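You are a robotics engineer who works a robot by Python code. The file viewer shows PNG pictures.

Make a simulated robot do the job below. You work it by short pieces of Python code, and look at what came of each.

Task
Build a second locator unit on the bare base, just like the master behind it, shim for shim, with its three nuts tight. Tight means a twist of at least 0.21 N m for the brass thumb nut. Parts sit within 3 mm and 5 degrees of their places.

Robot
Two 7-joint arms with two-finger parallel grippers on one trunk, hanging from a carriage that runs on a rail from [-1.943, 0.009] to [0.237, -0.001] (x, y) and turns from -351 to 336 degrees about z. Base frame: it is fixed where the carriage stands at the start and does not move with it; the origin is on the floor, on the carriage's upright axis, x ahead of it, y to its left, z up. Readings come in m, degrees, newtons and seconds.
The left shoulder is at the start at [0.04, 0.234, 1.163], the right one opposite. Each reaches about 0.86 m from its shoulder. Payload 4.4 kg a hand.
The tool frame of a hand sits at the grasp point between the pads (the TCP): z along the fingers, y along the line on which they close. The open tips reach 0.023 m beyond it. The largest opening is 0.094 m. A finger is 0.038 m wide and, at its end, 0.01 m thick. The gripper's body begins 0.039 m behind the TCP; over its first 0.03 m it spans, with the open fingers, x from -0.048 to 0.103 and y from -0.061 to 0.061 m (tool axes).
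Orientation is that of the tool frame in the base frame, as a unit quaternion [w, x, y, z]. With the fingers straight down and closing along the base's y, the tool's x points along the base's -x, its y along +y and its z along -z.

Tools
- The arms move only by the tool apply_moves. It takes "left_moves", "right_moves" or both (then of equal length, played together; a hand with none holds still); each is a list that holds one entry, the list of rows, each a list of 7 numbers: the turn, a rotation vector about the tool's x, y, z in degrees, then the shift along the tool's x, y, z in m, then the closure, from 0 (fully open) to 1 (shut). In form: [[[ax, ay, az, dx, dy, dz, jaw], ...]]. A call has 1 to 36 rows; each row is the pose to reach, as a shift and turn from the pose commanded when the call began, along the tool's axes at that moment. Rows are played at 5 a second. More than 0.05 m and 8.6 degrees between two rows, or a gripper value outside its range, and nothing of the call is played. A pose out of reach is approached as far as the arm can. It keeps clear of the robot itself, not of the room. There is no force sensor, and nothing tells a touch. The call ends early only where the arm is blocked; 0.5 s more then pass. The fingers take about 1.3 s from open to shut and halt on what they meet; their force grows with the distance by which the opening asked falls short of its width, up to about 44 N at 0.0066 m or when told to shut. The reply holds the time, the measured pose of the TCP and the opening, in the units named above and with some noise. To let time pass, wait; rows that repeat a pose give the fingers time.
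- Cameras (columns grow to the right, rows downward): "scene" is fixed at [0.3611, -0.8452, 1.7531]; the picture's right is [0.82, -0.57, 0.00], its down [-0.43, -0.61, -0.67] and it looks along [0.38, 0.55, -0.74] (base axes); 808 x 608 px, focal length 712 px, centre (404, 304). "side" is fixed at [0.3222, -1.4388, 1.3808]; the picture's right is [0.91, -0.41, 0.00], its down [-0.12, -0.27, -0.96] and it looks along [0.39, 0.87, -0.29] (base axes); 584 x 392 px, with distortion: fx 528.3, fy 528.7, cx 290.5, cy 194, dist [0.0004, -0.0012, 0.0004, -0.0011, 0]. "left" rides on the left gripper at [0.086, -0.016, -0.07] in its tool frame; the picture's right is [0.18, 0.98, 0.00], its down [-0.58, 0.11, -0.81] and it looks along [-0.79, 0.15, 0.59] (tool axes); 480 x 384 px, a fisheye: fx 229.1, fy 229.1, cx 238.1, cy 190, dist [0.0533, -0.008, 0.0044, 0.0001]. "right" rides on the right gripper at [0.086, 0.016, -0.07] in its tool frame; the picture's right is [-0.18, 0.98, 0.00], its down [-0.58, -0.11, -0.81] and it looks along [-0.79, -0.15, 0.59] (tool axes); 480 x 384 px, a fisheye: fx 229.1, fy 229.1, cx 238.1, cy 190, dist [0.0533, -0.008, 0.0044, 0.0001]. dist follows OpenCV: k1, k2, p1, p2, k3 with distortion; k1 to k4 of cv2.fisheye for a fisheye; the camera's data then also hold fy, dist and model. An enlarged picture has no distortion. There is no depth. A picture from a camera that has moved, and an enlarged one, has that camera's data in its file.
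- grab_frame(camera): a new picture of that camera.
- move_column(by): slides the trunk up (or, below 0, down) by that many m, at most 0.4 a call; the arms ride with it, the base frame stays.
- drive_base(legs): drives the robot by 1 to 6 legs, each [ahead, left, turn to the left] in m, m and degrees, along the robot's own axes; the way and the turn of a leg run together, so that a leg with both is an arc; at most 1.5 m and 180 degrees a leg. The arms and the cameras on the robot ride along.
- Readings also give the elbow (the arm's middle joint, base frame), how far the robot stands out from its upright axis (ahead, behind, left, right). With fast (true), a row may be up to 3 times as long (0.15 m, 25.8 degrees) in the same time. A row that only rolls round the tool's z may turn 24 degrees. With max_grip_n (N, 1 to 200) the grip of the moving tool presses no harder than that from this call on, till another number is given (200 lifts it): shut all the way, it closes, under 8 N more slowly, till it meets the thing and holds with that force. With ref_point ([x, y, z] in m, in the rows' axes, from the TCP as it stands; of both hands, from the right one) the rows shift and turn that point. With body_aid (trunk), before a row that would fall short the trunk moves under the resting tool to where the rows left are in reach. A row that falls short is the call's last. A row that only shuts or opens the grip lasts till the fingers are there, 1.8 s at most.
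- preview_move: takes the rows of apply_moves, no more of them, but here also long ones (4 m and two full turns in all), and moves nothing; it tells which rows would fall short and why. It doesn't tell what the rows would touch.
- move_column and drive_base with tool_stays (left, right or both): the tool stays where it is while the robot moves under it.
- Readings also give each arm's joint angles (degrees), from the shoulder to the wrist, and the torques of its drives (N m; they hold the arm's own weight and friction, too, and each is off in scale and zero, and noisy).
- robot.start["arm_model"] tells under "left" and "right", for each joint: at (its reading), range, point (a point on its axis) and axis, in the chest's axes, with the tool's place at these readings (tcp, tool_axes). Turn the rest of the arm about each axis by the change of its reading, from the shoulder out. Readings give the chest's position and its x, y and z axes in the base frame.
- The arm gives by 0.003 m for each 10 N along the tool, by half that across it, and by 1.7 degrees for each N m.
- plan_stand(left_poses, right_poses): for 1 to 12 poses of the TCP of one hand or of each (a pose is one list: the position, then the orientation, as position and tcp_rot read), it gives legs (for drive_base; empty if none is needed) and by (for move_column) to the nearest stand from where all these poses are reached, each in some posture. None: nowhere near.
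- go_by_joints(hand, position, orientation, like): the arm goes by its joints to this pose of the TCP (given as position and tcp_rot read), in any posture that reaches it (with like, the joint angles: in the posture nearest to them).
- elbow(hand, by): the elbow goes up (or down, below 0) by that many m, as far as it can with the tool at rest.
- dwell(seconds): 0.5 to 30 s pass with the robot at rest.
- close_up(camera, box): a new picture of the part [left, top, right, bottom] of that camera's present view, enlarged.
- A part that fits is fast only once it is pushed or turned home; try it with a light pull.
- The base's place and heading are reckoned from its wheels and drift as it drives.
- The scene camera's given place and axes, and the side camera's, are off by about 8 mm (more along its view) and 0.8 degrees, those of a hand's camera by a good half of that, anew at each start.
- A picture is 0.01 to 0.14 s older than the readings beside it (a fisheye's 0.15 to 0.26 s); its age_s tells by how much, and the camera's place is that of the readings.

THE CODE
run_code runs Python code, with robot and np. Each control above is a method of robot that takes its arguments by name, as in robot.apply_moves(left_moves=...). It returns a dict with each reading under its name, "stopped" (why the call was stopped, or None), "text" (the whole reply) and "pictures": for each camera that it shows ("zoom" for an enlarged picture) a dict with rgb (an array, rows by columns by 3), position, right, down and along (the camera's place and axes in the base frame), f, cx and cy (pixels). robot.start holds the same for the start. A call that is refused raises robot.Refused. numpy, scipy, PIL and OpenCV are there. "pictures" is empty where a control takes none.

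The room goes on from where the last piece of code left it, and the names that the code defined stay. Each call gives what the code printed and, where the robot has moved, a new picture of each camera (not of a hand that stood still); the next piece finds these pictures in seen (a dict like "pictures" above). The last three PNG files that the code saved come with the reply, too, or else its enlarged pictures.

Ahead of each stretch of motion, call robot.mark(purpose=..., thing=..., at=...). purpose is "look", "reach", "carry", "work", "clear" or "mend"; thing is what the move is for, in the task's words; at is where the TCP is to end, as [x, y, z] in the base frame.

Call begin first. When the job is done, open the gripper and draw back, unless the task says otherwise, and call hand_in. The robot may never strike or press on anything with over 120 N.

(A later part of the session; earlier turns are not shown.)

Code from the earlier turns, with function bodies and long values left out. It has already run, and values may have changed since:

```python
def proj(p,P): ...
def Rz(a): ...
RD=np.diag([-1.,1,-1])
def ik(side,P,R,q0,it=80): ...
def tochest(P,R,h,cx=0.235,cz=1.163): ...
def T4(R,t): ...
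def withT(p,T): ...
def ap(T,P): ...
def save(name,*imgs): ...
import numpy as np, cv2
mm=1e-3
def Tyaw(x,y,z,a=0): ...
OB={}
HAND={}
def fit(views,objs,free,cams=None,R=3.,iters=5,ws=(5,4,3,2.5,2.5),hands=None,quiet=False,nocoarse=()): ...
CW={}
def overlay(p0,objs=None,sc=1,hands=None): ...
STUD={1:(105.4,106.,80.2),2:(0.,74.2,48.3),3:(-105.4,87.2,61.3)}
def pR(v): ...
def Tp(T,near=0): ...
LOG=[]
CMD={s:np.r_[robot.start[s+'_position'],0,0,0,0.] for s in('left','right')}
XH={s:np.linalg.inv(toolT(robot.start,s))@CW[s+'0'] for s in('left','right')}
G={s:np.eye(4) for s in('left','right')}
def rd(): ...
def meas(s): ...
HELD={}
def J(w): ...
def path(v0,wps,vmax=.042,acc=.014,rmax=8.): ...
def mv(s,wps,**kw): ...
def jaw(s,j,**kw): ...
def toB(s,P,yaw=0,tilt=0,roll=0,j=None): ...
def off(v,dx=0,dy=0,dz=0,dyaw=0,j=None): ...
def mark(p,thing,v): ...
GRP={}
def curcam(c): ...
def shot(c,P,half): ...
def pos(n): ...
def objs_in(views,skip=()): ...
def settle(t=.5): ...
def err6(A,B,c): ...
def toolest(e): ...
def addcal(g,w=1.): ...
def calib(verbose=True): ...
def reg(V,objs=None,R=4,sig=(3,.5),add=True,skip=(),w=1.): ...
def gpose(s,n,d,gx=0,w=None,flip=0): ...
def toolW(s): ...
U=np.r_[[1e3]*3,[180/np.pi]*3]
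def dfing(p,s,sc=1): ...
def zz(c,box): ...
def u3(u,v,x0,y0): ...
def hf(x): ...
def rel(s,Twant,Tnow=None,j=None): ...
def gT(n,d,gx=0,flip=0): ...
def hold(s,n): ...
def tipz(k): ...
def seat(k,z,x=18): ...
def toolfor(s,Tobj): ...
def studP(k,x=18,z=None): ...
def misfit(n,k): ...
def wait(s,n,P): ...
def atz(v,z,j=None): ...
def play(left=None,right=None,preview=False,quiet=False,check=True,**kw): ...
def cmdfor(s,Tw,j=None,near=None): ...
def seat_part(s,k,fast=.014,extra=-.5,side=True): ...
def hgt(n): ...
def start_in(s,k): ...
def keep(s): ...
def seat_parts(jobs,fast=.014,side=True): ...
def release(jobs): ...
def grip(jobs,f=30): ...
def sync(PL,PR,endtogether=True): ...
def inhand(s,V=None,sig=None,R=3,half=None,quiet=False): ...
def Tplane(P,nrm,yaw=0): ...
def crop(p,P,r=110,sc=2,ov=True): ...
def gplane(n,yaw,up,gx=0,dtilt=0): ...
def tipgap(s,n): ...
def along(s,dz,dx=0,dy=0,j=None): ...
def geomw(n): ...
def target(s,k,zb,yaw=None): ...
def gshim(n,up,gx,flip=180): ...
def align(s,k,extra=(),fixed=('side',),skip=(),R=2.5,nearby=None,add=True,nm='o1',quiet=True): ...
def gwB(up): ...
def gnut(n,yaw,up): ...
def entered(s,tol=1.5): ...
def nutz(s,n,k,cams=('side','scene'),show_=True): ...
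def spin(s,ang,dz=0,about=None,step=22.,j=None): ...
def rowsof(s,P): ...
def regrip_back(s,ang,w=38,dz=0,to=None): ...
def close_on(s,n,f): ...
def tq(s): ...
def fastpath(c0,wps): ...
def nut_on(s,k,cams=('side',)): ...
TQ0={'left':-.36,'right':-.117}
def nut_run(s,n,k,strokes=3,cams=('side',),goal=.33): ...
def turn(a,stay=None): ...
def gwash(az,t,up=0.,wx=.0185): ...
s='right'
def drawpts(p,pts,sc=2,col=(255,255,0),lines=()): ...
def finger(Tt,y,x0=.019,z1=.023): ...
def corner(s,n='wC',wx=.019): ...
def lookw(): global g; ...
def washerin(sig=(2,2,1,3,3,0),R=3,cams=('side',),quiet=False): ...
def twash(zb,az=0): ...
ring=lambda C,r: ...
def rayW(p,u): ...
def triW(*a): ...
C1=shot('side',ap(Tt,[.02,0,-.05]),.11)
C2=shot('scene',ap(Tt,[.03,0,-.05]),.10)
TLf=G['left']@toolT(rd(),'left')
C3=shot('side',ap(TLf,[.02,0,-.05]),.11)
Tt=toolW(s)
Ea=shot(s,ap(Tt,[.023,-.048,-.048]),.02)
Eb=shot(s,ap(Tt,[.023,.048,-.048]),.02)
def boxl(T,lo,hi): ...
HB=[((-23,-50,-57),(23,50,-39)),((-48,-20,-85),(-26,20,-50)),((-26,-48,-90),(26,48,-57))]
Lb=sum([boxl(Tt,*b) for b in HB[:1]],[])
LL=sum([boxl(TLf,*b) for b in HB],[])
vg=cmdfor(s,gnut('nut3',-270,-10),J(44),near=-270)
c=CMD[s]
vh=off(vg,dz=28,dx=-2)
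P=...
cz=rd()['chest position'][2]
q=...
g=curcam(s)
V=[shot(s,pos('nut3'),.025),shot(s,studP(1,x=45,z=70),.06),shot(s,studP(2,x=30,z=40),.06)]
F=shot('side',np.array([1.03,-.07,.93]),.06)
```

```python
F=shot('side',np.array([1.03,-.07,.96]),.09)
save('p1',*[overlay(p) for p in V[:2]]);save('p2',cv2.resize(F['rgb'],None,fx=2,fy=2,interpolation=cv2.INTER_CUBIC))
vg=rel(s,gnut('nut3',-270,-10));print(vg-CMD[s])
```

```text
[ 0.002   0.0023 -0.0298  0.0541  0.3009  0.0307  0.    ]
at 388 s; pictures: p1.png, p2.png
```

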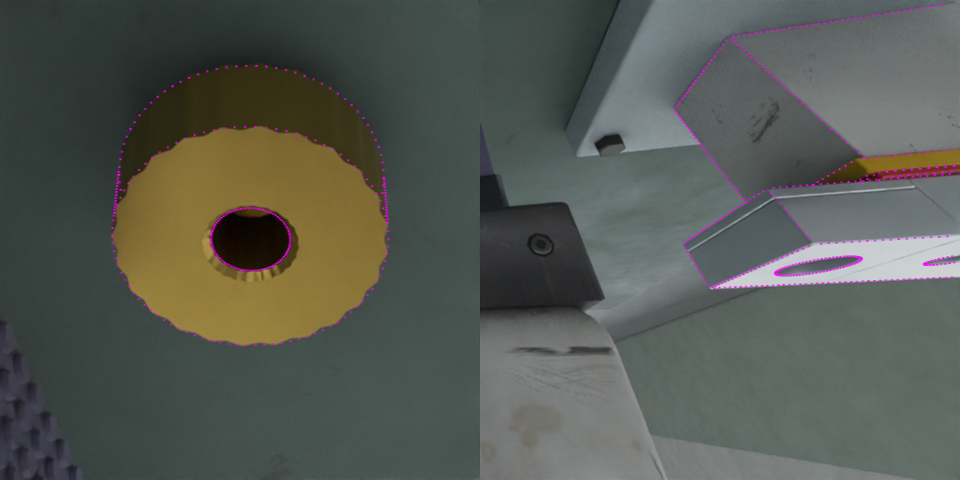

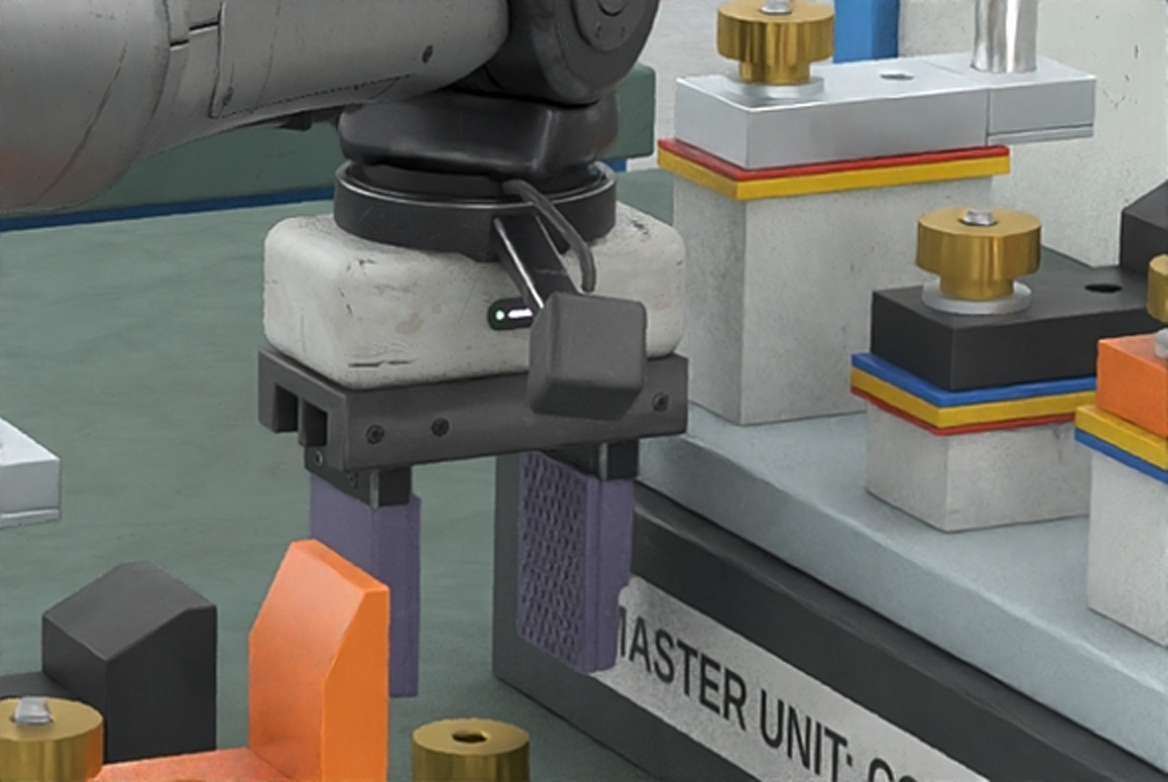

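```python
vg=off(vg,dx=-.7,dy=-.3);mark('reach','thumb nut',vg)
mv(s,[(off(vg,dz=14),.006,.012),(vg,0,.007)]);tipgap(s,'nut3')
grip({s:'nut3'},20);tipgap(s,'nut3');
```

```text
right t=388.8 at [ 0.9936 -0.072   0.89  ] ang [-270.     0.3    0.2] err [-0.62 -2.29  1.93 -0.06  0.11  0.11] w=44.1 q=[  70   27  -73   42 -107   82  124] el=[ 0.71 -0.23  1.11]
  nut3 from the tips (ahead,left,up) [ 0.41 -1.54  9.7 ] lean [0.41 0.14]
 right t=390.4 at [ 0.9937 -0.0721  0.8899] ang [-270.     0.3    0.2] err [-0.52 -2.39  1.83 -0.06  0.11  0.11] w=29.0 q=[  70   27  -73   42 -107   82  124] el=[ 0.71 -0.23  1.11]
  right/nut3 n180 62%
   nut3 d [-1.78 -1.86  1.78 -0.83 -0.38  0.  ] sd [0.05 0.19 0.18 0.19 0.24 0.  ]
  in hand (ahead, left, up from TCP) [ -1.33   0.35 -11.41] yaw -89.99 lean [1.24 0.52]
  nut3 from the tips (ahead,left,up) [-1.33  0.35 11.59] lean [1.24 0.52]
at 390 s; pictures: scene, right, side, o1.png
```

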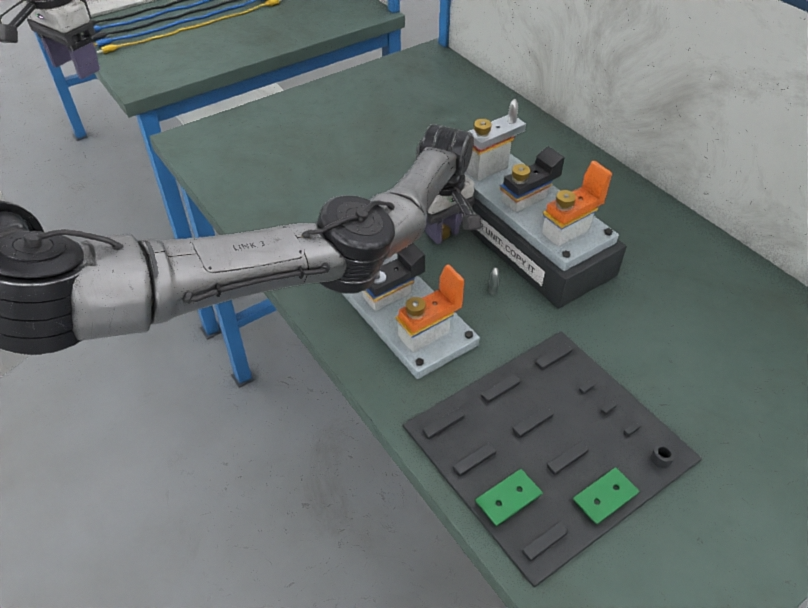

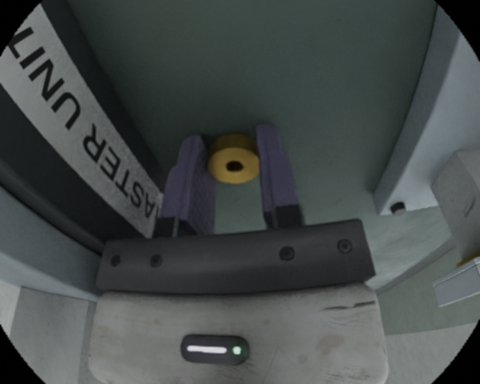

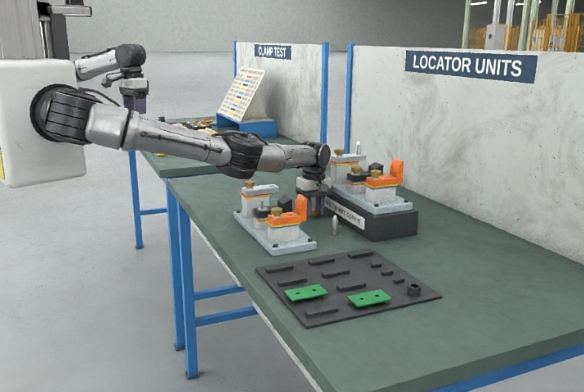

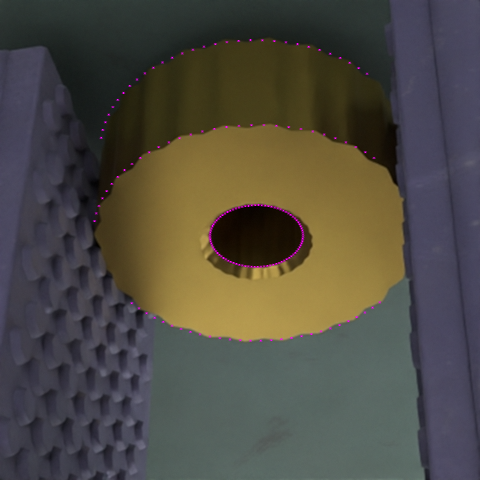

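```python
OB['nut3']['T']=Tyaw(pos('nut3')[0],pos('nut3')[1]+.0017,.8737);HELD[s]=('nut3',np.linalg.inv(toolW(s))@OB['nut3']['T'])
inhand(s,sig=(2,2,.1,.2,.2,0),R=1.5)
q=np.array(rd()['right_joint angles'])
vh=cmdfor(s,target(s,2,tipz(2)+.005,yaw=-280),near=-280);vh[1]+=.001
for v in (vh,off(vh,dz=-22)):
    Pc,Rc=tochest(v[:3],pR(v),20.2,cx=.234,cz=cz);q,e=ik('right',Pc,Rc,q,200);print(v.round(4),q.round(0),round(e,4))
c=CMD[s]
P=path(c,[(off(atz(c,1.0),dx=-5),.05,.035),(np.r_[.86,-.135,1.03,-277,0,0,1],.04,.04),(atz(vh,1.022),.02,.025),(off(vh,dz=10),0,.012),(vh,0,.007)]);print(P[:,:4].round(3))
play(right=P,preview=True)
```

```text
right/nut3 n178 45%
   nut3 d [ 0.4  -0.07  0.1   0.1  -0.04  0.  ] sd [0.03 0.1  0.09 0.12 0.16 0.  ]
  in hand (ahead, left, up from TCP) [  0.29  -0.05 -13.  ] yaw -89.99 lean [0.3  0.18]
[   0.7984   -0.1524    0.9896 -279.9934   -0.0855    0.0069    1.    ] [  65.   62.  -68.  110. -101.   94.  166.] 0.0
[   0.7984   -0.1524    0.9676 -279.9934   -0.0855    0.0069    1.    ] [  63.   61.  -69.  110. -103.   92.  166.] 0.0
[[   0.994   -0.07     0.897 -269.939]
 [   0.993   -0.07     0.92  -269.939]
 [   0.991   -0.07     0.954 -269.942]
 [   0.983   -0.073    0.984 -270.338]
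 [   0.961   -0.084    1.005 -271.496]
 [   0.932   -0.099    1.013 -273.08 ]
 [   0.899   -0.115    1.021 -274.863]
 [   0.873   -0.128    1.026 -276.261]
 [   0.846   -0.138    1.027 -277.649]
 [   0.821   -0.146    1.025 -278.877]
 [   0.803   -0.151    1.018 -279.753]
 [   0.798   -0.152    1.004 -279.992]
 [   0.798   -0.152    0.995 -279.993]
 [   0.798   -0.152    0.99  -279.993]]
14 rows: every row is in reach
at 390 s; pictures: scene, side, 830_zoom.png
```

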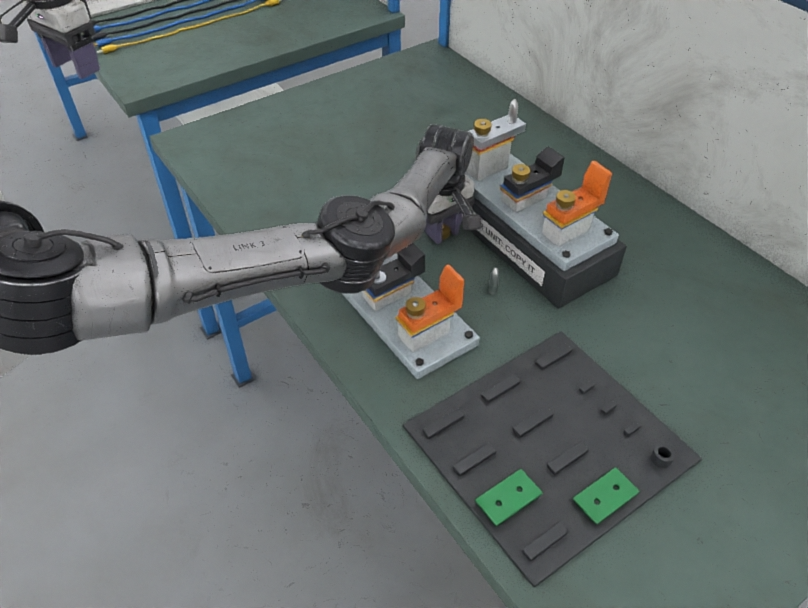

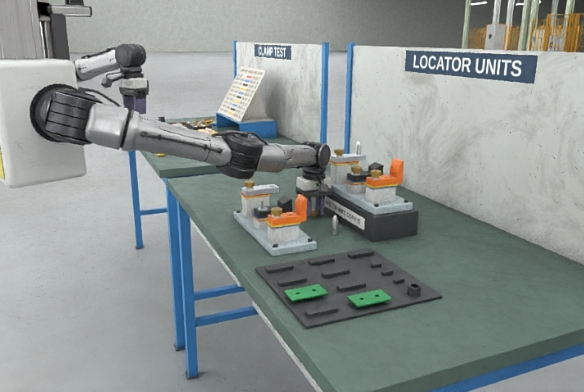

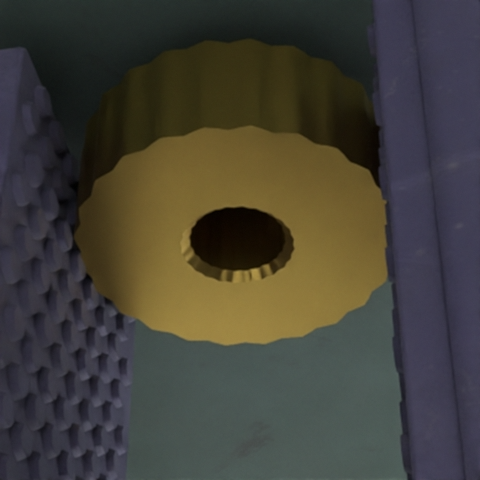

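```python
mark('carry','thumb nut',off(vh,dz=-22))
play(right=P);settle()
R_=align(s,2,nearby=(3,),extra=[(studP(2,x=50,z=60),.04)],fixed=('side','scene'),nm='p1')
print(rd()["right joints allow a turn about the tool's z of"])
```

```text
right t=393.6 at [ 0.7987 -0.1543  0.9909] ang [-280.5   -0.2    0.1] err [ 0.29 -1.9   1.25 -0.47 -0.09  0.14] w=29.0 q=[  65   62  -68  110 -101   94  166] el=[ 0.64 -0.44  1.14]
  in hand (ahead, left, up from TCP) [ -0.83   0.24 -11.86] yaw -89.99 lean [0.92 0.27]
  hole - stud tip [-1.28 -1.9   7.67] yaw -9.88 lean [0.12 1.19]
  hole - stud tip [-0.72 -1.21  7.21] yaw -9.88 lean [0.13 1.06]
  nut3 from the tips (ahead,left,up) [-0.38  0.15 10.68] lean [0.66 0.28]
  camera against reading [-0.77  0.59 -0.66 -0.34  0.15  0.16]
Traceback (most recent call last):
  File "code133", line 4, in <module>
    print(rd()["right joints allow a turn about the tool's z of"])
          ~~~~^^^^^^^^^^^^^^^^^^^^^^^^^^^^^^^^^^^^^^^^^^^^^^^^^^^
KeyError: "right joints allow a turn about the tool's z of"
at 394 s; pictures: scene, right, side, p1.png
```

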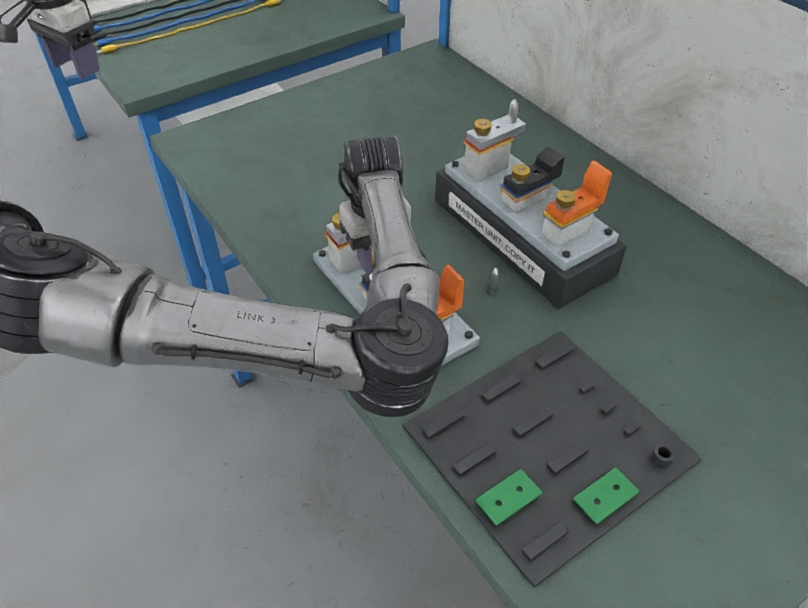

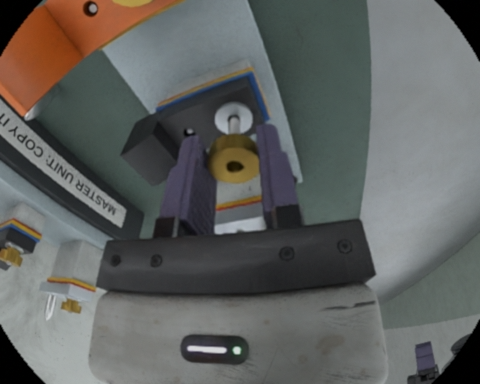

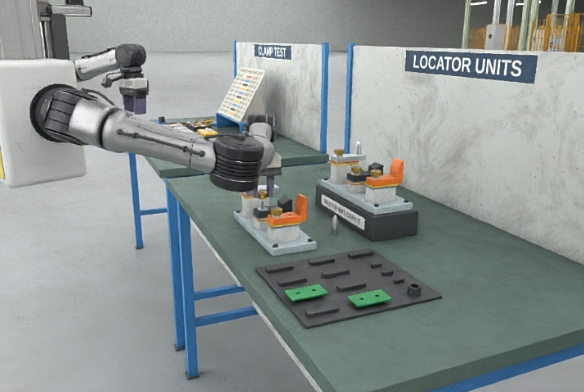

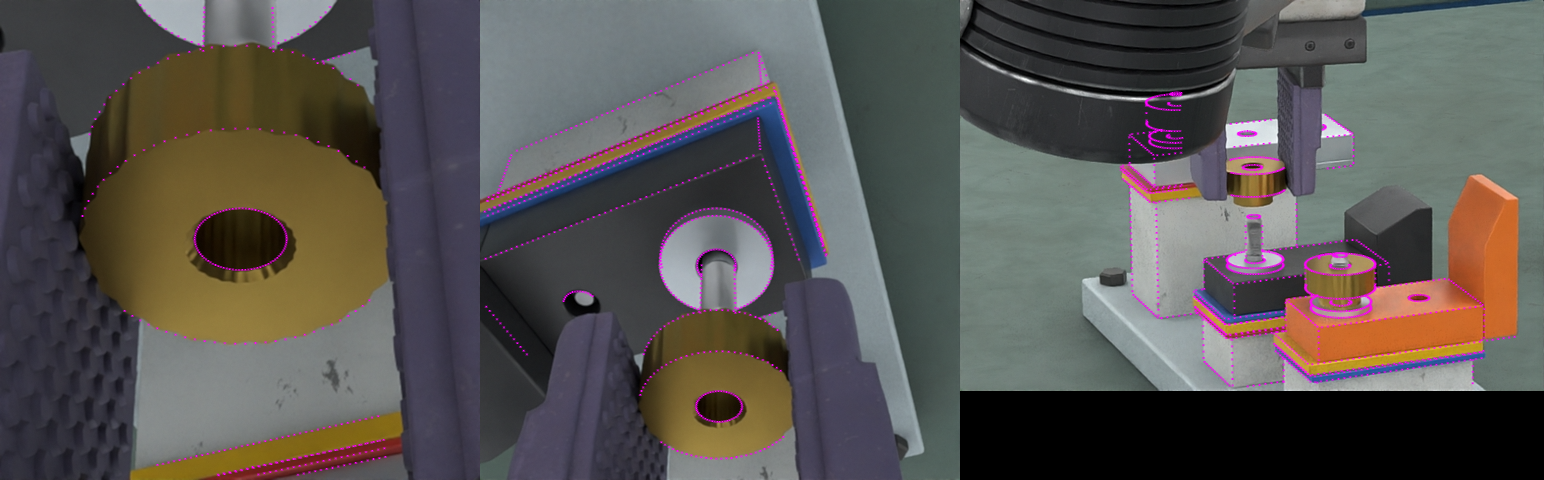

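```python
print(rd()['right_joint angles'])
t_=robot.preview_move(right_moves=[rowsof(s,spin(s,-60))])['text'];print('clockwise now:',t_)
Psp=spin(s,330,step=23.5);print('back:',robot.preview_move(right_moves=[rowsof(s,Psp)])['text'])
if 'every row' not in t_:
    mark('carry','thumb nut',off(CMD[s],dz=-24))
    play(right=Psp);settle()
    R_=align(s,2,nearby=(1,3),extra=[(studP(2,x=50,z=60),.04)],fixed=('side',),nm='p1')
```

```text
[64.8, 61.5, -67.6, 110.1, -101.0, 94.1, 166.4]
clockwise now: right hand would fall short: row 2, 3, 4 (row 2: joint 6, 7 at its end (1 is at the shoulder); short by 0.001 m and 17.0 degrees; another posture of the arm reaches the last pose; with body_aid the robot looks for a place from which the rows are in reach)
back: every row is in reach
 right t=397.7 at [ 0.7983 -0.1531  0.99  ] ang [49.8 -0.2 -0.1] err [-0.11 -0.7   0.35 -0.21 -0.07 -0.06] w=29.0 q=[  75   63  -81  110  -98   88 -163] el=[ 0.64 -0.44  1.16]
  in hand (ahead, left, up from TCP) [ -0.89   0.25 -11.79] yaw -89.89 lean [1.02 0.29]
  hole - stud tip [-1.24 -0.12  7.41] yaw -39.89 lean [0.5  1.24]
  hole - stud tip [-1.07 -0.07  7.16] yaw -39.89 lean [0.4  1.12]
  nut3 from the tips (ahead,left,up) [-0.66  0.21 10.98] lean [0.85 0.34]
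  camera against reading [-0.78  0.78 -0.49 -0.11  0.07 -0.05]
at 398 s; pictures: scene, right, side, p1.png
```

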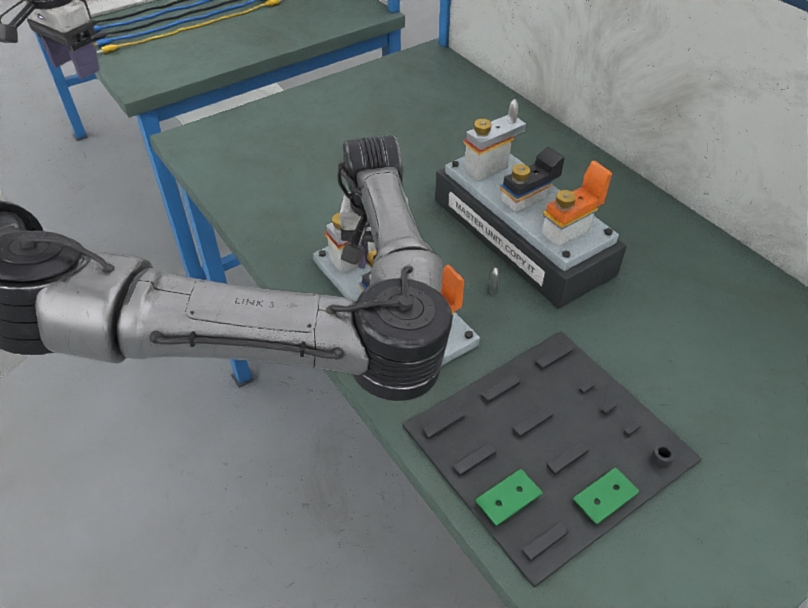

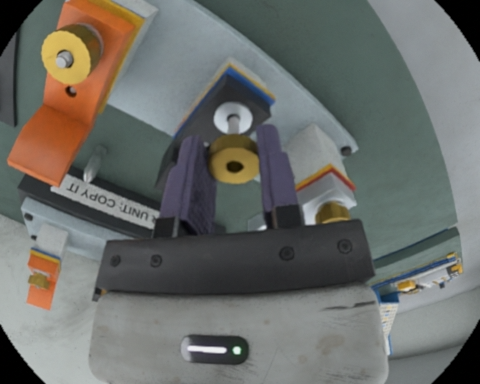

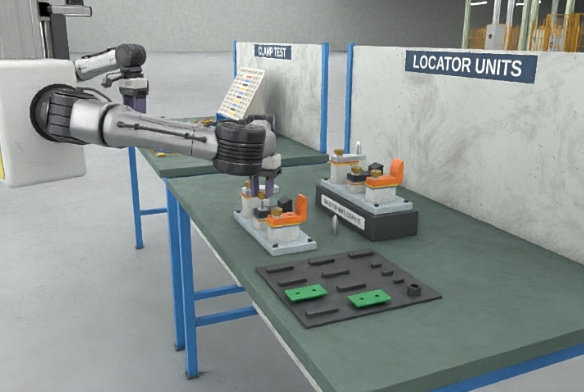

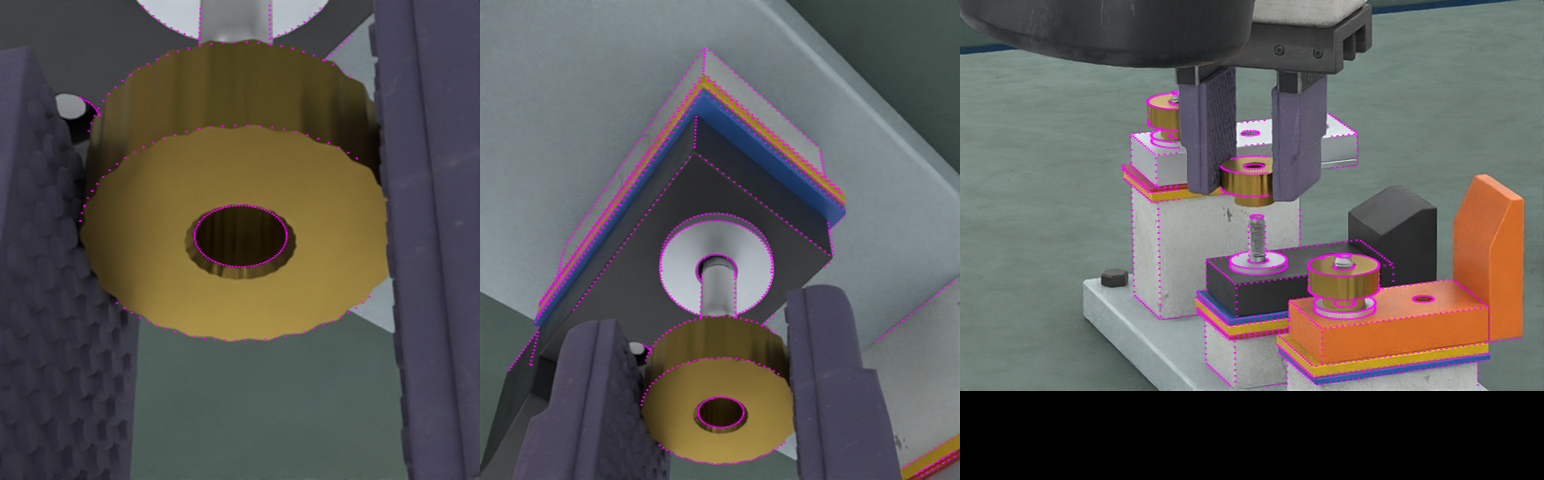

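```python
Th=HELD[s][1].copy();Th[0,3]-=.0003;HELD[s]=('nut3',Th)
print('torque free',tq(s))
nut_on(s,2)
```

```text
torque free -0.09
  correction [ 0.73 -0.56 -7.16  0.33  0.26  0.08]
 right t=399.4 at [ 0.7994 -0.153   0.9782] ang [49.5 -0.2 -0.1] err [ 0.26 -0.04  0.71 -0.46 -0.33 -0.14] w=29.0 q=[  74   62  -81  110  -99   87 -163] el=[ 0.64 -0.44  1.16]
  in hand (ahead, left, up from TCP) [ -1.14   0.3  -11.55] yaw -89.87 lean [1.23 0.43]
  slip across the view [ 0.13 -0.04  0.13] turn [ 0.1  0.4 -0. ]
 right t=400.3 at [ 0.7996 -0.153   0.9676] ang [49.5 -0.2 -0.1] err [ 0.46 -0.04  2.21 -0.46 -0.33 -0.14] w=29.1 q=[  73   62  -82  109 -100   86 -163] el=[ 0.64 -0.44  1.16]
  hole - stud tip [  0.09   0.08 -16.46] yaw -40.03 lean [-0.01  0.34]
  nut top below stud tip -0.84 mm, underside over washer 4.80 mm
 right t=403.9 at [ 0.7989 -0.1529  0.9658] ang [-280.3    0.2    0.3] err [-0.12 -0.11  1.56 -0.31  0.04  0.18] w=29.3 q=[  61   61  -67  109 -103   92  166] el=[ 0.64 -0.44  1.12]
  torque -0.09
 right t=408.5 at [ 0.7989 -0.1552  0.9658] ang [50.1 -0.   0. ] err [ 0.15 -2.09  1.56  0.05 -0.18 -0.09] w=37.6 q=[  72   62  -80  109 -100   86 -163] el=[ 0.64 -0.44  1.15]
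  hole - stud tip [  0.04  -0.07 -17.51] yaw 0.31 lean [0.03 0.04]
  nut top below stud tip 0.21 mm, underside over washer 3.74 mm
at 408 s; pictures: scene, right, side, o1.png
```

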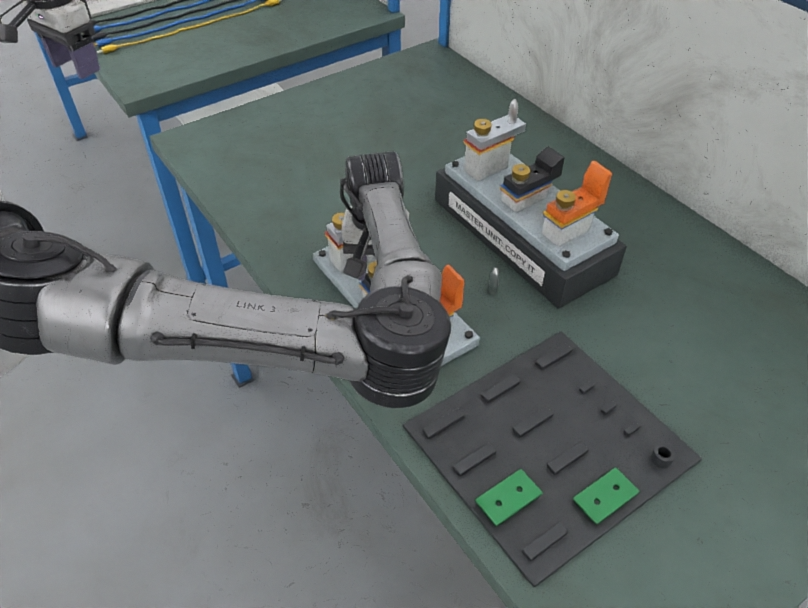

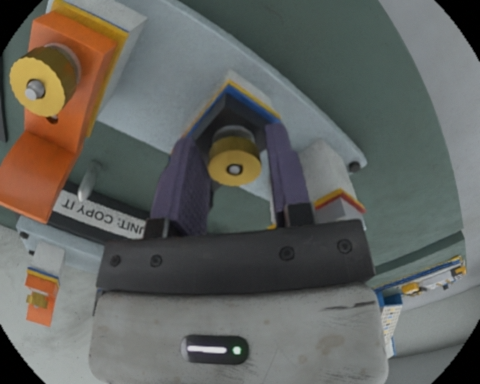

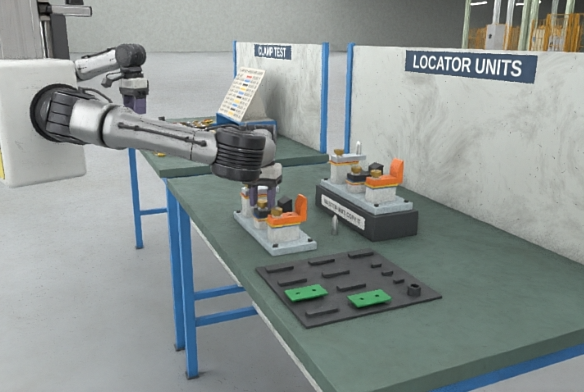

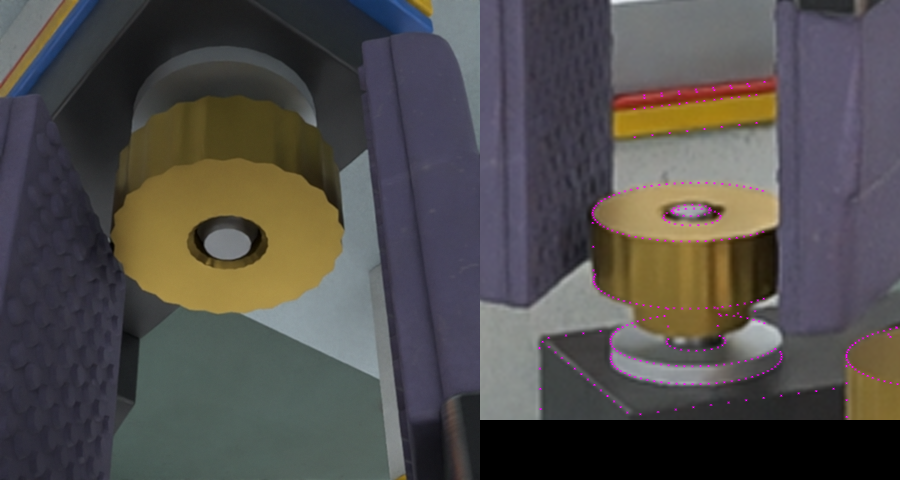

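```python
mark('work','thumb nut',off(CMD[s],dz=-4))
nut_run(s,'nut3',2)
```

```text
stroke 0 torque 0.03 w 0.0287
 right t=417.4 at [ 0.7989 -0.1532  0.9655] ang [49.8  0.3  0. ] err [ 0.15 -0.09  2.41 -0.21  0.08 -0.08] w=37.8 q=[  72   62  -81  109 -100   86 -163] el=[ 0.64 -0.44  1.15]
  stroke 1 torque 0.09 w 0.0287
 right t=427.9 at [ 0.7989 -0.1548  0.9636] ang [49.8  0.2  0.2] err [ 0.15 -1.69  1.66 -0.21  0.02  0.07] w=37.7 q=[  73   63  -83  109 -100   85 -163] el=[ 0.64 -0.44  1.16]
  stroke 2 torque 0.03 w 0.0287
 right t=436.9 at [ 0.7987 -0.1547  0.9618] ang [50.2  0.1 -0. ] err [-0.05 -1.59  1.01  0.15 -0.07 -0.13] w=37.6 q=[  72   62  -82  109 -100   86 -163] el=[ 0.64 -0.44  1.15]
  hole - stud tip [ -0.08  -0.04 -21.05] yaw 0.31 lean [0.29 0.03]
  nut top below stud tip 3.75 mm, underside over washer 0.21 mm
   70 torque 0.07 yaw err -0.16 w 0.0285
   100 torque 0.12 yaw err -0.06 w 0.0285
   130 torque 0.19 yaw err -0.19 w 0.0285
   160 torque 0.17 yaw err 0.20 w 0.0285
   190 torque 0.33 yaw err 0.49 w 0.0285
   220 torque 0.34 yaw err 0.43 w 0.0285
  at rest 0.22
  hole - stud tip [ -0.26  -0.15 -21.86] yaw -169.71 lean [ 0.69 -0.09]
  nut top below stud tip 4.56 mm, underside over washer -0.60 mm
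at 444 s; pictures: scene, right, side, o1.png
```

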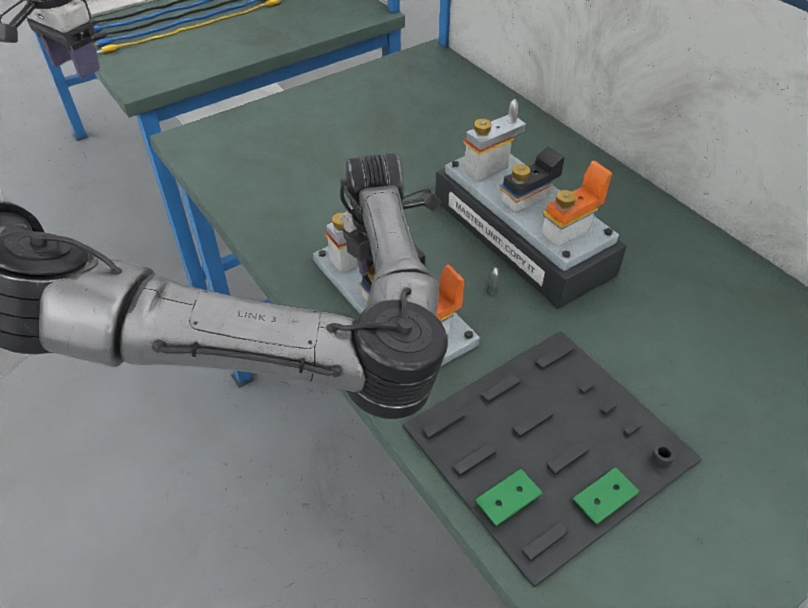

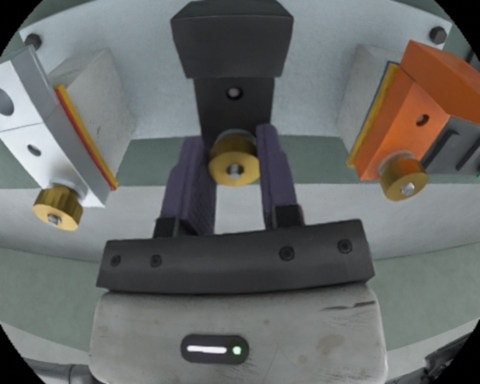

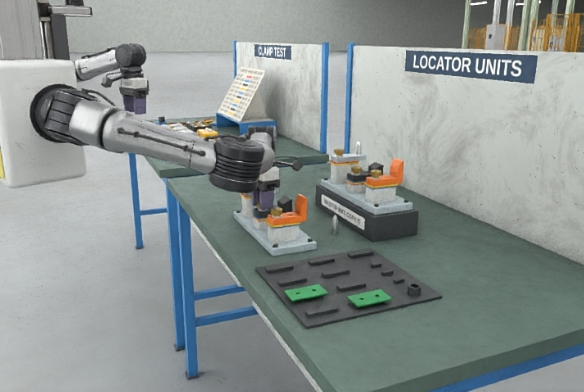

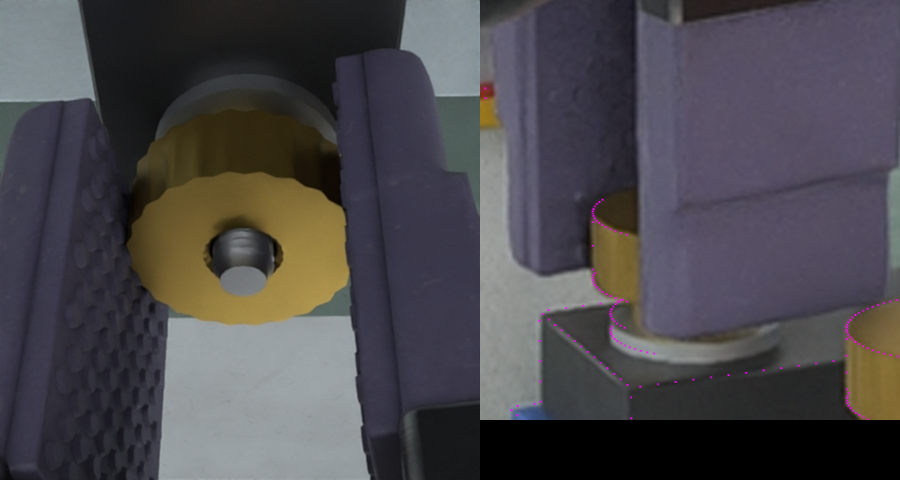

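```python
for a in (20,15):
    play(**{s:spin(s,-a,dz=0)},quiet=True,max_grip_n=30);d=abs(tq(s)-TQ0[s])
    print(a,'torque %.2f'%d,'yaw err %.2f'%(meas(s)[3]-CMD[s][3]),'w',rd()[s+'_gripper_width'],rd()['right_joint angles'][6])
    if d>.45: break
Vi=shot(s,pos('nut3'),.03);save('p1',Vi['rgb'])
```

```text
20 torque 0.21 yaw err -0.22 w 0.0292 75.8
15 torque 0.25 yaw err 0.04 w 0.0285 90.8
at 447 s; pictures: scene, right, side, p1.png
```

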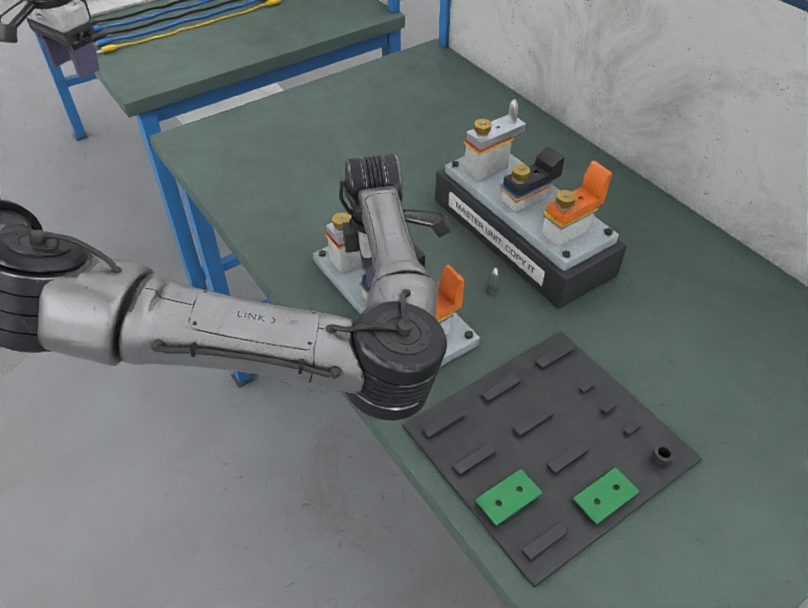

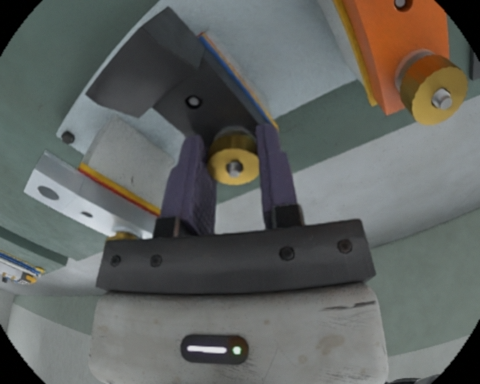

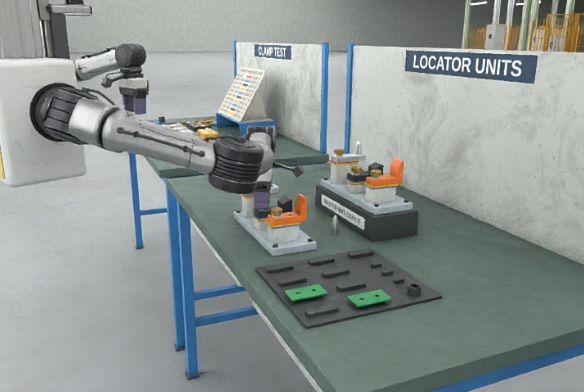

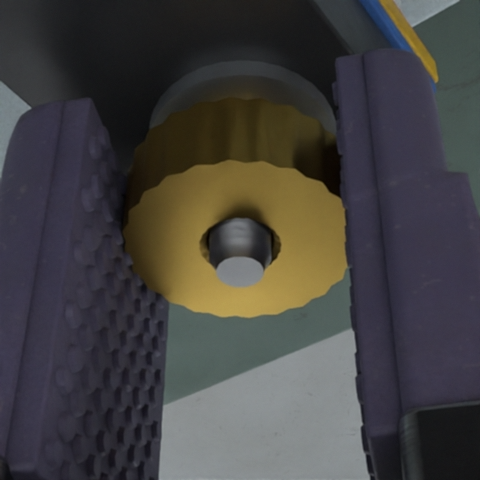

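```python
print(type(LOG),len(LOG));print(type(LOG[-1]), list(LOG[-1].keys()) if isinstance(LOG[-1],dict) else LOG[-1])
def dump(side,t0,t1):
    for r in LOG:
        if t0<=r['time']<=t1: print(r['time'],'j7 %.1f'%r[side+'_joint angles'][6],'tq7',r[side+'_joint torques'][6],'w',r[side+'_gripper_width'],'z',r[side+'_position'][2])
try: dump('right',400,450)
except Exception as e: print(e)
```

```text
<class 'list'> 0
Traceback (most recent call last):
  File "code138", line 1, in <module>
    print(type(LOG),len(LOG));print(type(LOG[-1]), list(LOG[-1].keys()) if isinstance(LOG[-1],dict) else LOG[-1])
                                         ~~~^^^^
IndexError: list index out of range
at 447 s; pictures: none, as the robot has not moved
```

```python
from scipy.ndimage import map_coordinates
def knurl(p,Tt):
    """angle of the knurl in the world, from the outline of the nut's top face"""
    pp=withT(p,CW[p['grp']]);img=p['rgb'].astype(float);yel=(img[...,0]-img[...,2])
    C=studP(2,0,STUD[2][1])-[0,0,.004];y0=Tp(Tt,CMD[s][3])[3]
    an=np.radians(y0+np.linspace(-55,55,221));rs=np.linspace(12.5,17.5,101);Rr=[]
    for a in an:
        u=np.array([proj(pp,C+np.array([np.cos(a),np.sin(a),0])*r*mm) for r in rs[[0,-1]]]);t=np.linspace(0,1,101)[:,None];uu=u[0]*(1-t)+u[1]*t
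        f=map_coordinates(yel,[uu[:,1],uu[:,0]],order=1);th=(f[:10].mean()+f[-10:].mean())/2;Rr.append(rs[0]+np.clip((f-f[-10:].mean())/(f[:10].mean()-f[-10:].mean()),0,1).sum()*.05)
    Rr=np.array(Rr);Rr-=np.polyval(np.polyfit(an-an.mean(),Rr,3),an-an.mean())
    amp={N:np.mean(Rr*np.exp(1j*N*an)) for N in range(14,37)};N=max(amp,key=lambda k:abs(amp[k]))
    return N,abs(amp[N]),{k:round(np.degrees(np.angle(amp[k]))/k,1) for k in (20,24)}
print(knurl(Vi,toolW(s)),'yaw',meas(s)[3],tq(s))
ims=[]
for i in range(4):
    play(**{s:spin(s,-5)[-1:]},quiet=True,max_grip_n=40);d=tq(s)-TQ0[s]
    p=shot(s,pos('nut3'),.025);ims.append(p['rgb'])
    print('torque %.2f'%d,'yaw %.1f err %.2f'%(meas(s)[3],meas(s)[3]-CMD[s][3]),'w',rd()[s+'_gripper_width'],knurl(p,toolW(s)))
    if abs(d)>.45: break
save('p1',*ims)
```

```text
(23, np.float64(0.08441219216305203), {20: np.float64(-8.9), 24: np.float64(4.0)}) yaw -204.95803963334504 0.13
torque 0.36 yaw -209.4 err 0.56 w 0.0282 (23, np.float64(0.08722353210341433), {20: np.float64(5.5), 24: np.float64(-0.8)})
torque 0.53 yaw -214.3 err 0.66 w 0.0282 (22, np.float64(0.07816191421181823), {20: np.float64(-1.1), 24: np.float64(-5.2)})
at 448 s; pictures: scene, right, side, p1.png
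```

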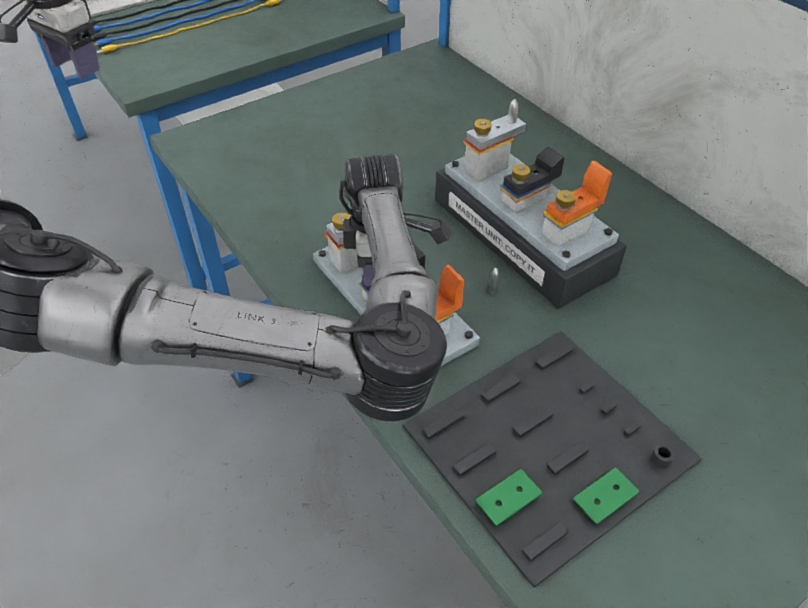

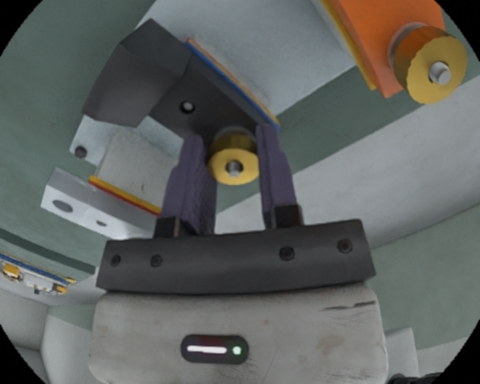

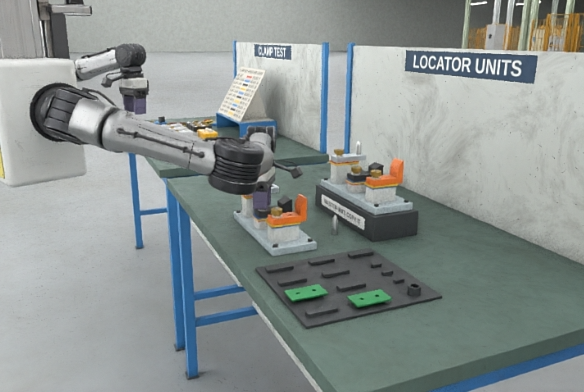

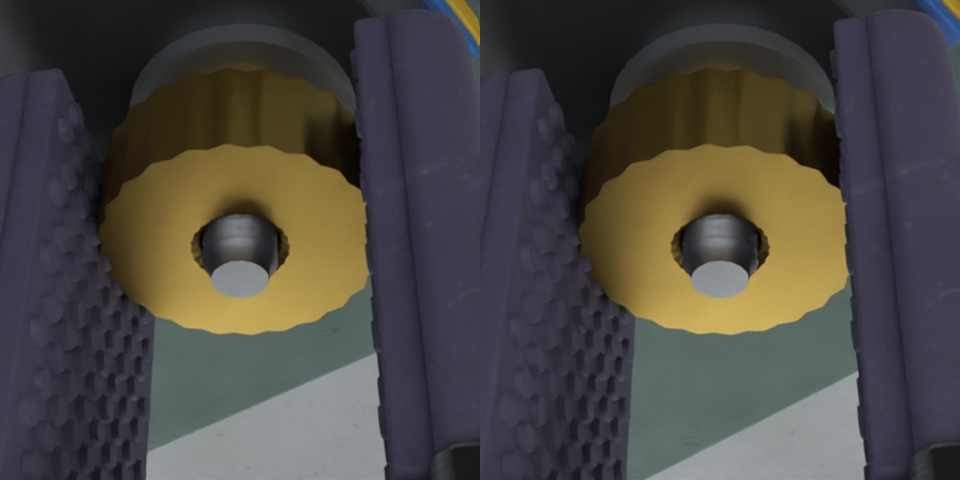

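```python
pA=p;TA=toolW(s)
mark('clear','thumb nut',off(CMD[s],dz=70))
play(right=[off(CMD[s],j=J(42))],quiet=True);Tn=Tyaw(*studP(2,0)[:2],tipz(2)-.0042);HELD.pop(s);OB['nut3']['T']=Tn;settle()
pB=shot(s,pos('nut3'),.025);print('torque free %.2f'%(tq(s)-TQ0[s]),'yaw %.2f err %.2f'%(meas(s)[3],meas(s)[3]-CMD[s][3]),knurl(pB,toolW(s)))
save('p1',pA['rgb'],pB['rgb'])
import glob,os
fs=sorted(glob.glob('*zoom*'),key=os.path.getmtime);print(len(fs),fs[-12:]);print(os.getcwd())
```

```text
torque free -0.01 yaw -215.28 err -0.28 (23, np.float64(0.09721610809552977), {20: np.float64(-3.0), 24: np.float64(5.8)})
0 []
/workdir/runs/start0
at 449 s; pictures: scene, right, side, p1.png
```

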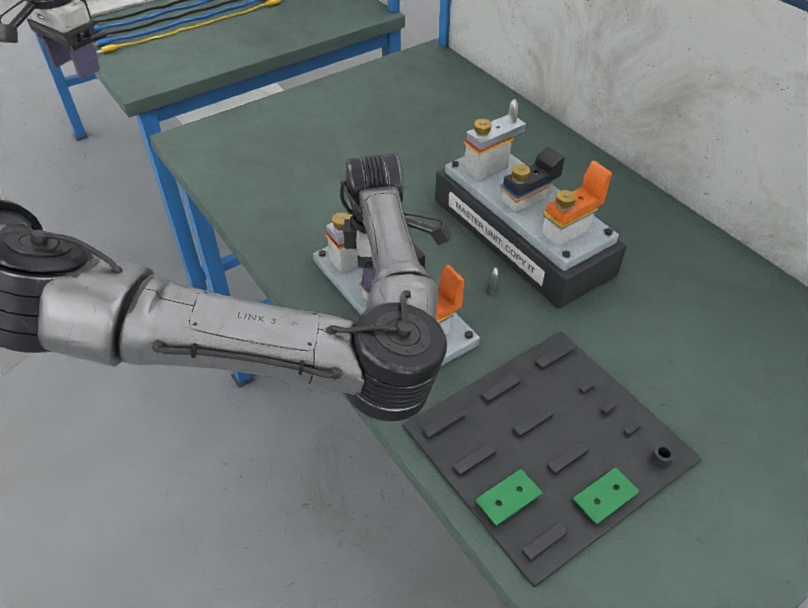

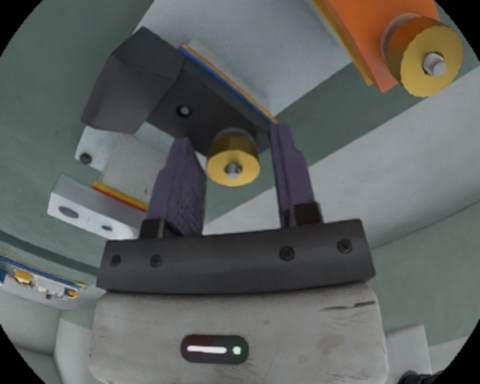

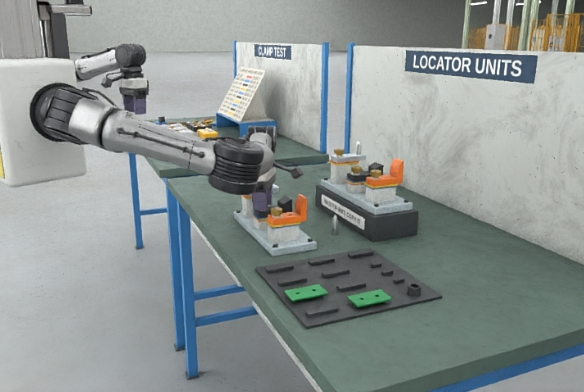

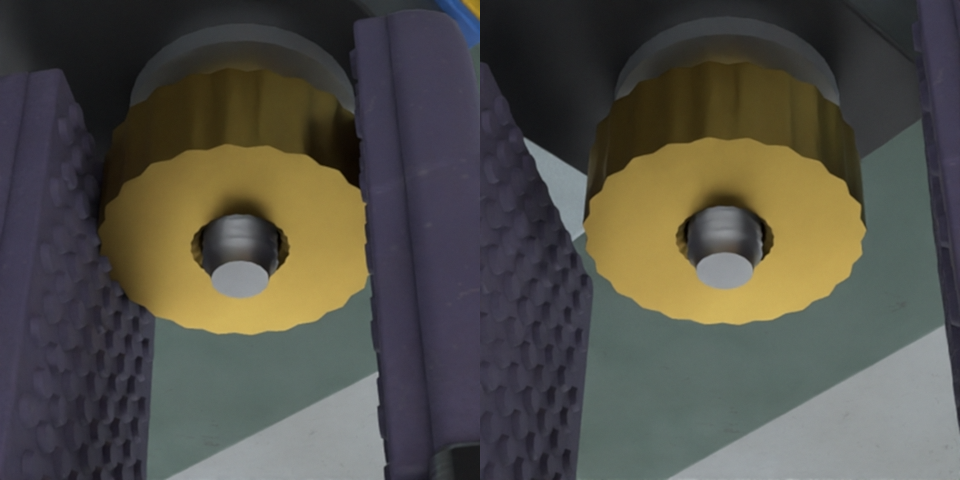

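```python
print(OB['pin'].keys(),OB['pin']['circ'],OB['pin']['cyl'],OB['pin']['segs'] if len(OB['pin']['segs'])<6 else len(OB['pin']['segs']))
def gpin(yaw,above=19): return T4(Rz(yaw)@RD,np.r_[pos('pin')[:2],pos('pin')[2]+(-55.3+above+23)*mm])
vg=cmdfor(s,gpin(-260),J(36),near=-260);print(vg)
c=CMD[s];vh=off(vg,dz=22,dy=1.5)
P=path(c,[(atz(c,1.03),.035,.03),(np.r_[.90,-.197,1.045,-245,0,0,J(38)],.04,.042),(atz(vh,1.02),.04,.04),(vh,0,.025)]);print(P[:,:4].round(3))
play(right=np.vstack([P,vg]),preview=True)
```

```text
dict_keys(['name', 'kind', 'h', 'T', 'segs', 'circ', 'cyl', 'box', 'disc']) [((0, 0, 0), 2), ((0, 0, -55), 8)] [((0, 0, -55), (0, 0, -14), 8)] []
[   0.9799   -0.2347    0.9018 -259.9934   -0.078     0.0357    0.617 ]
[[   0.799   -0.153    0.969 -214.993]
 [   0.799   -0.153    0.992 -214.993]
 [   0.803   -0.155    1.019 -216.134]
 [   0.819   -0.162    1.033 -220.913]
 [   0.839   -0.171    1.036 -227.016]
 [   0.865   -0.182    1.04  -234.635]
 [   0.885   -0.191    1.042 -240.425]
 [   0.907   -0.2      1.041 -245.917]
 [   0.933   -0.212    1.035 -251.174]
 [   0.958   -0.223    1.025 -255.906]
 [   0.976   -0.231    1.004 -259.201]
 [   0.98    -0.233    0.978 -259.993]
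 [   0.98    -0.233    0.953 -259.993]
 [   0.98    -0.233    0.932 -259.993]
 [   0.98    -0.233    0.924 -259.993]]
16 rows: every row is in reach
at 449 s; pictures: scene, side
```

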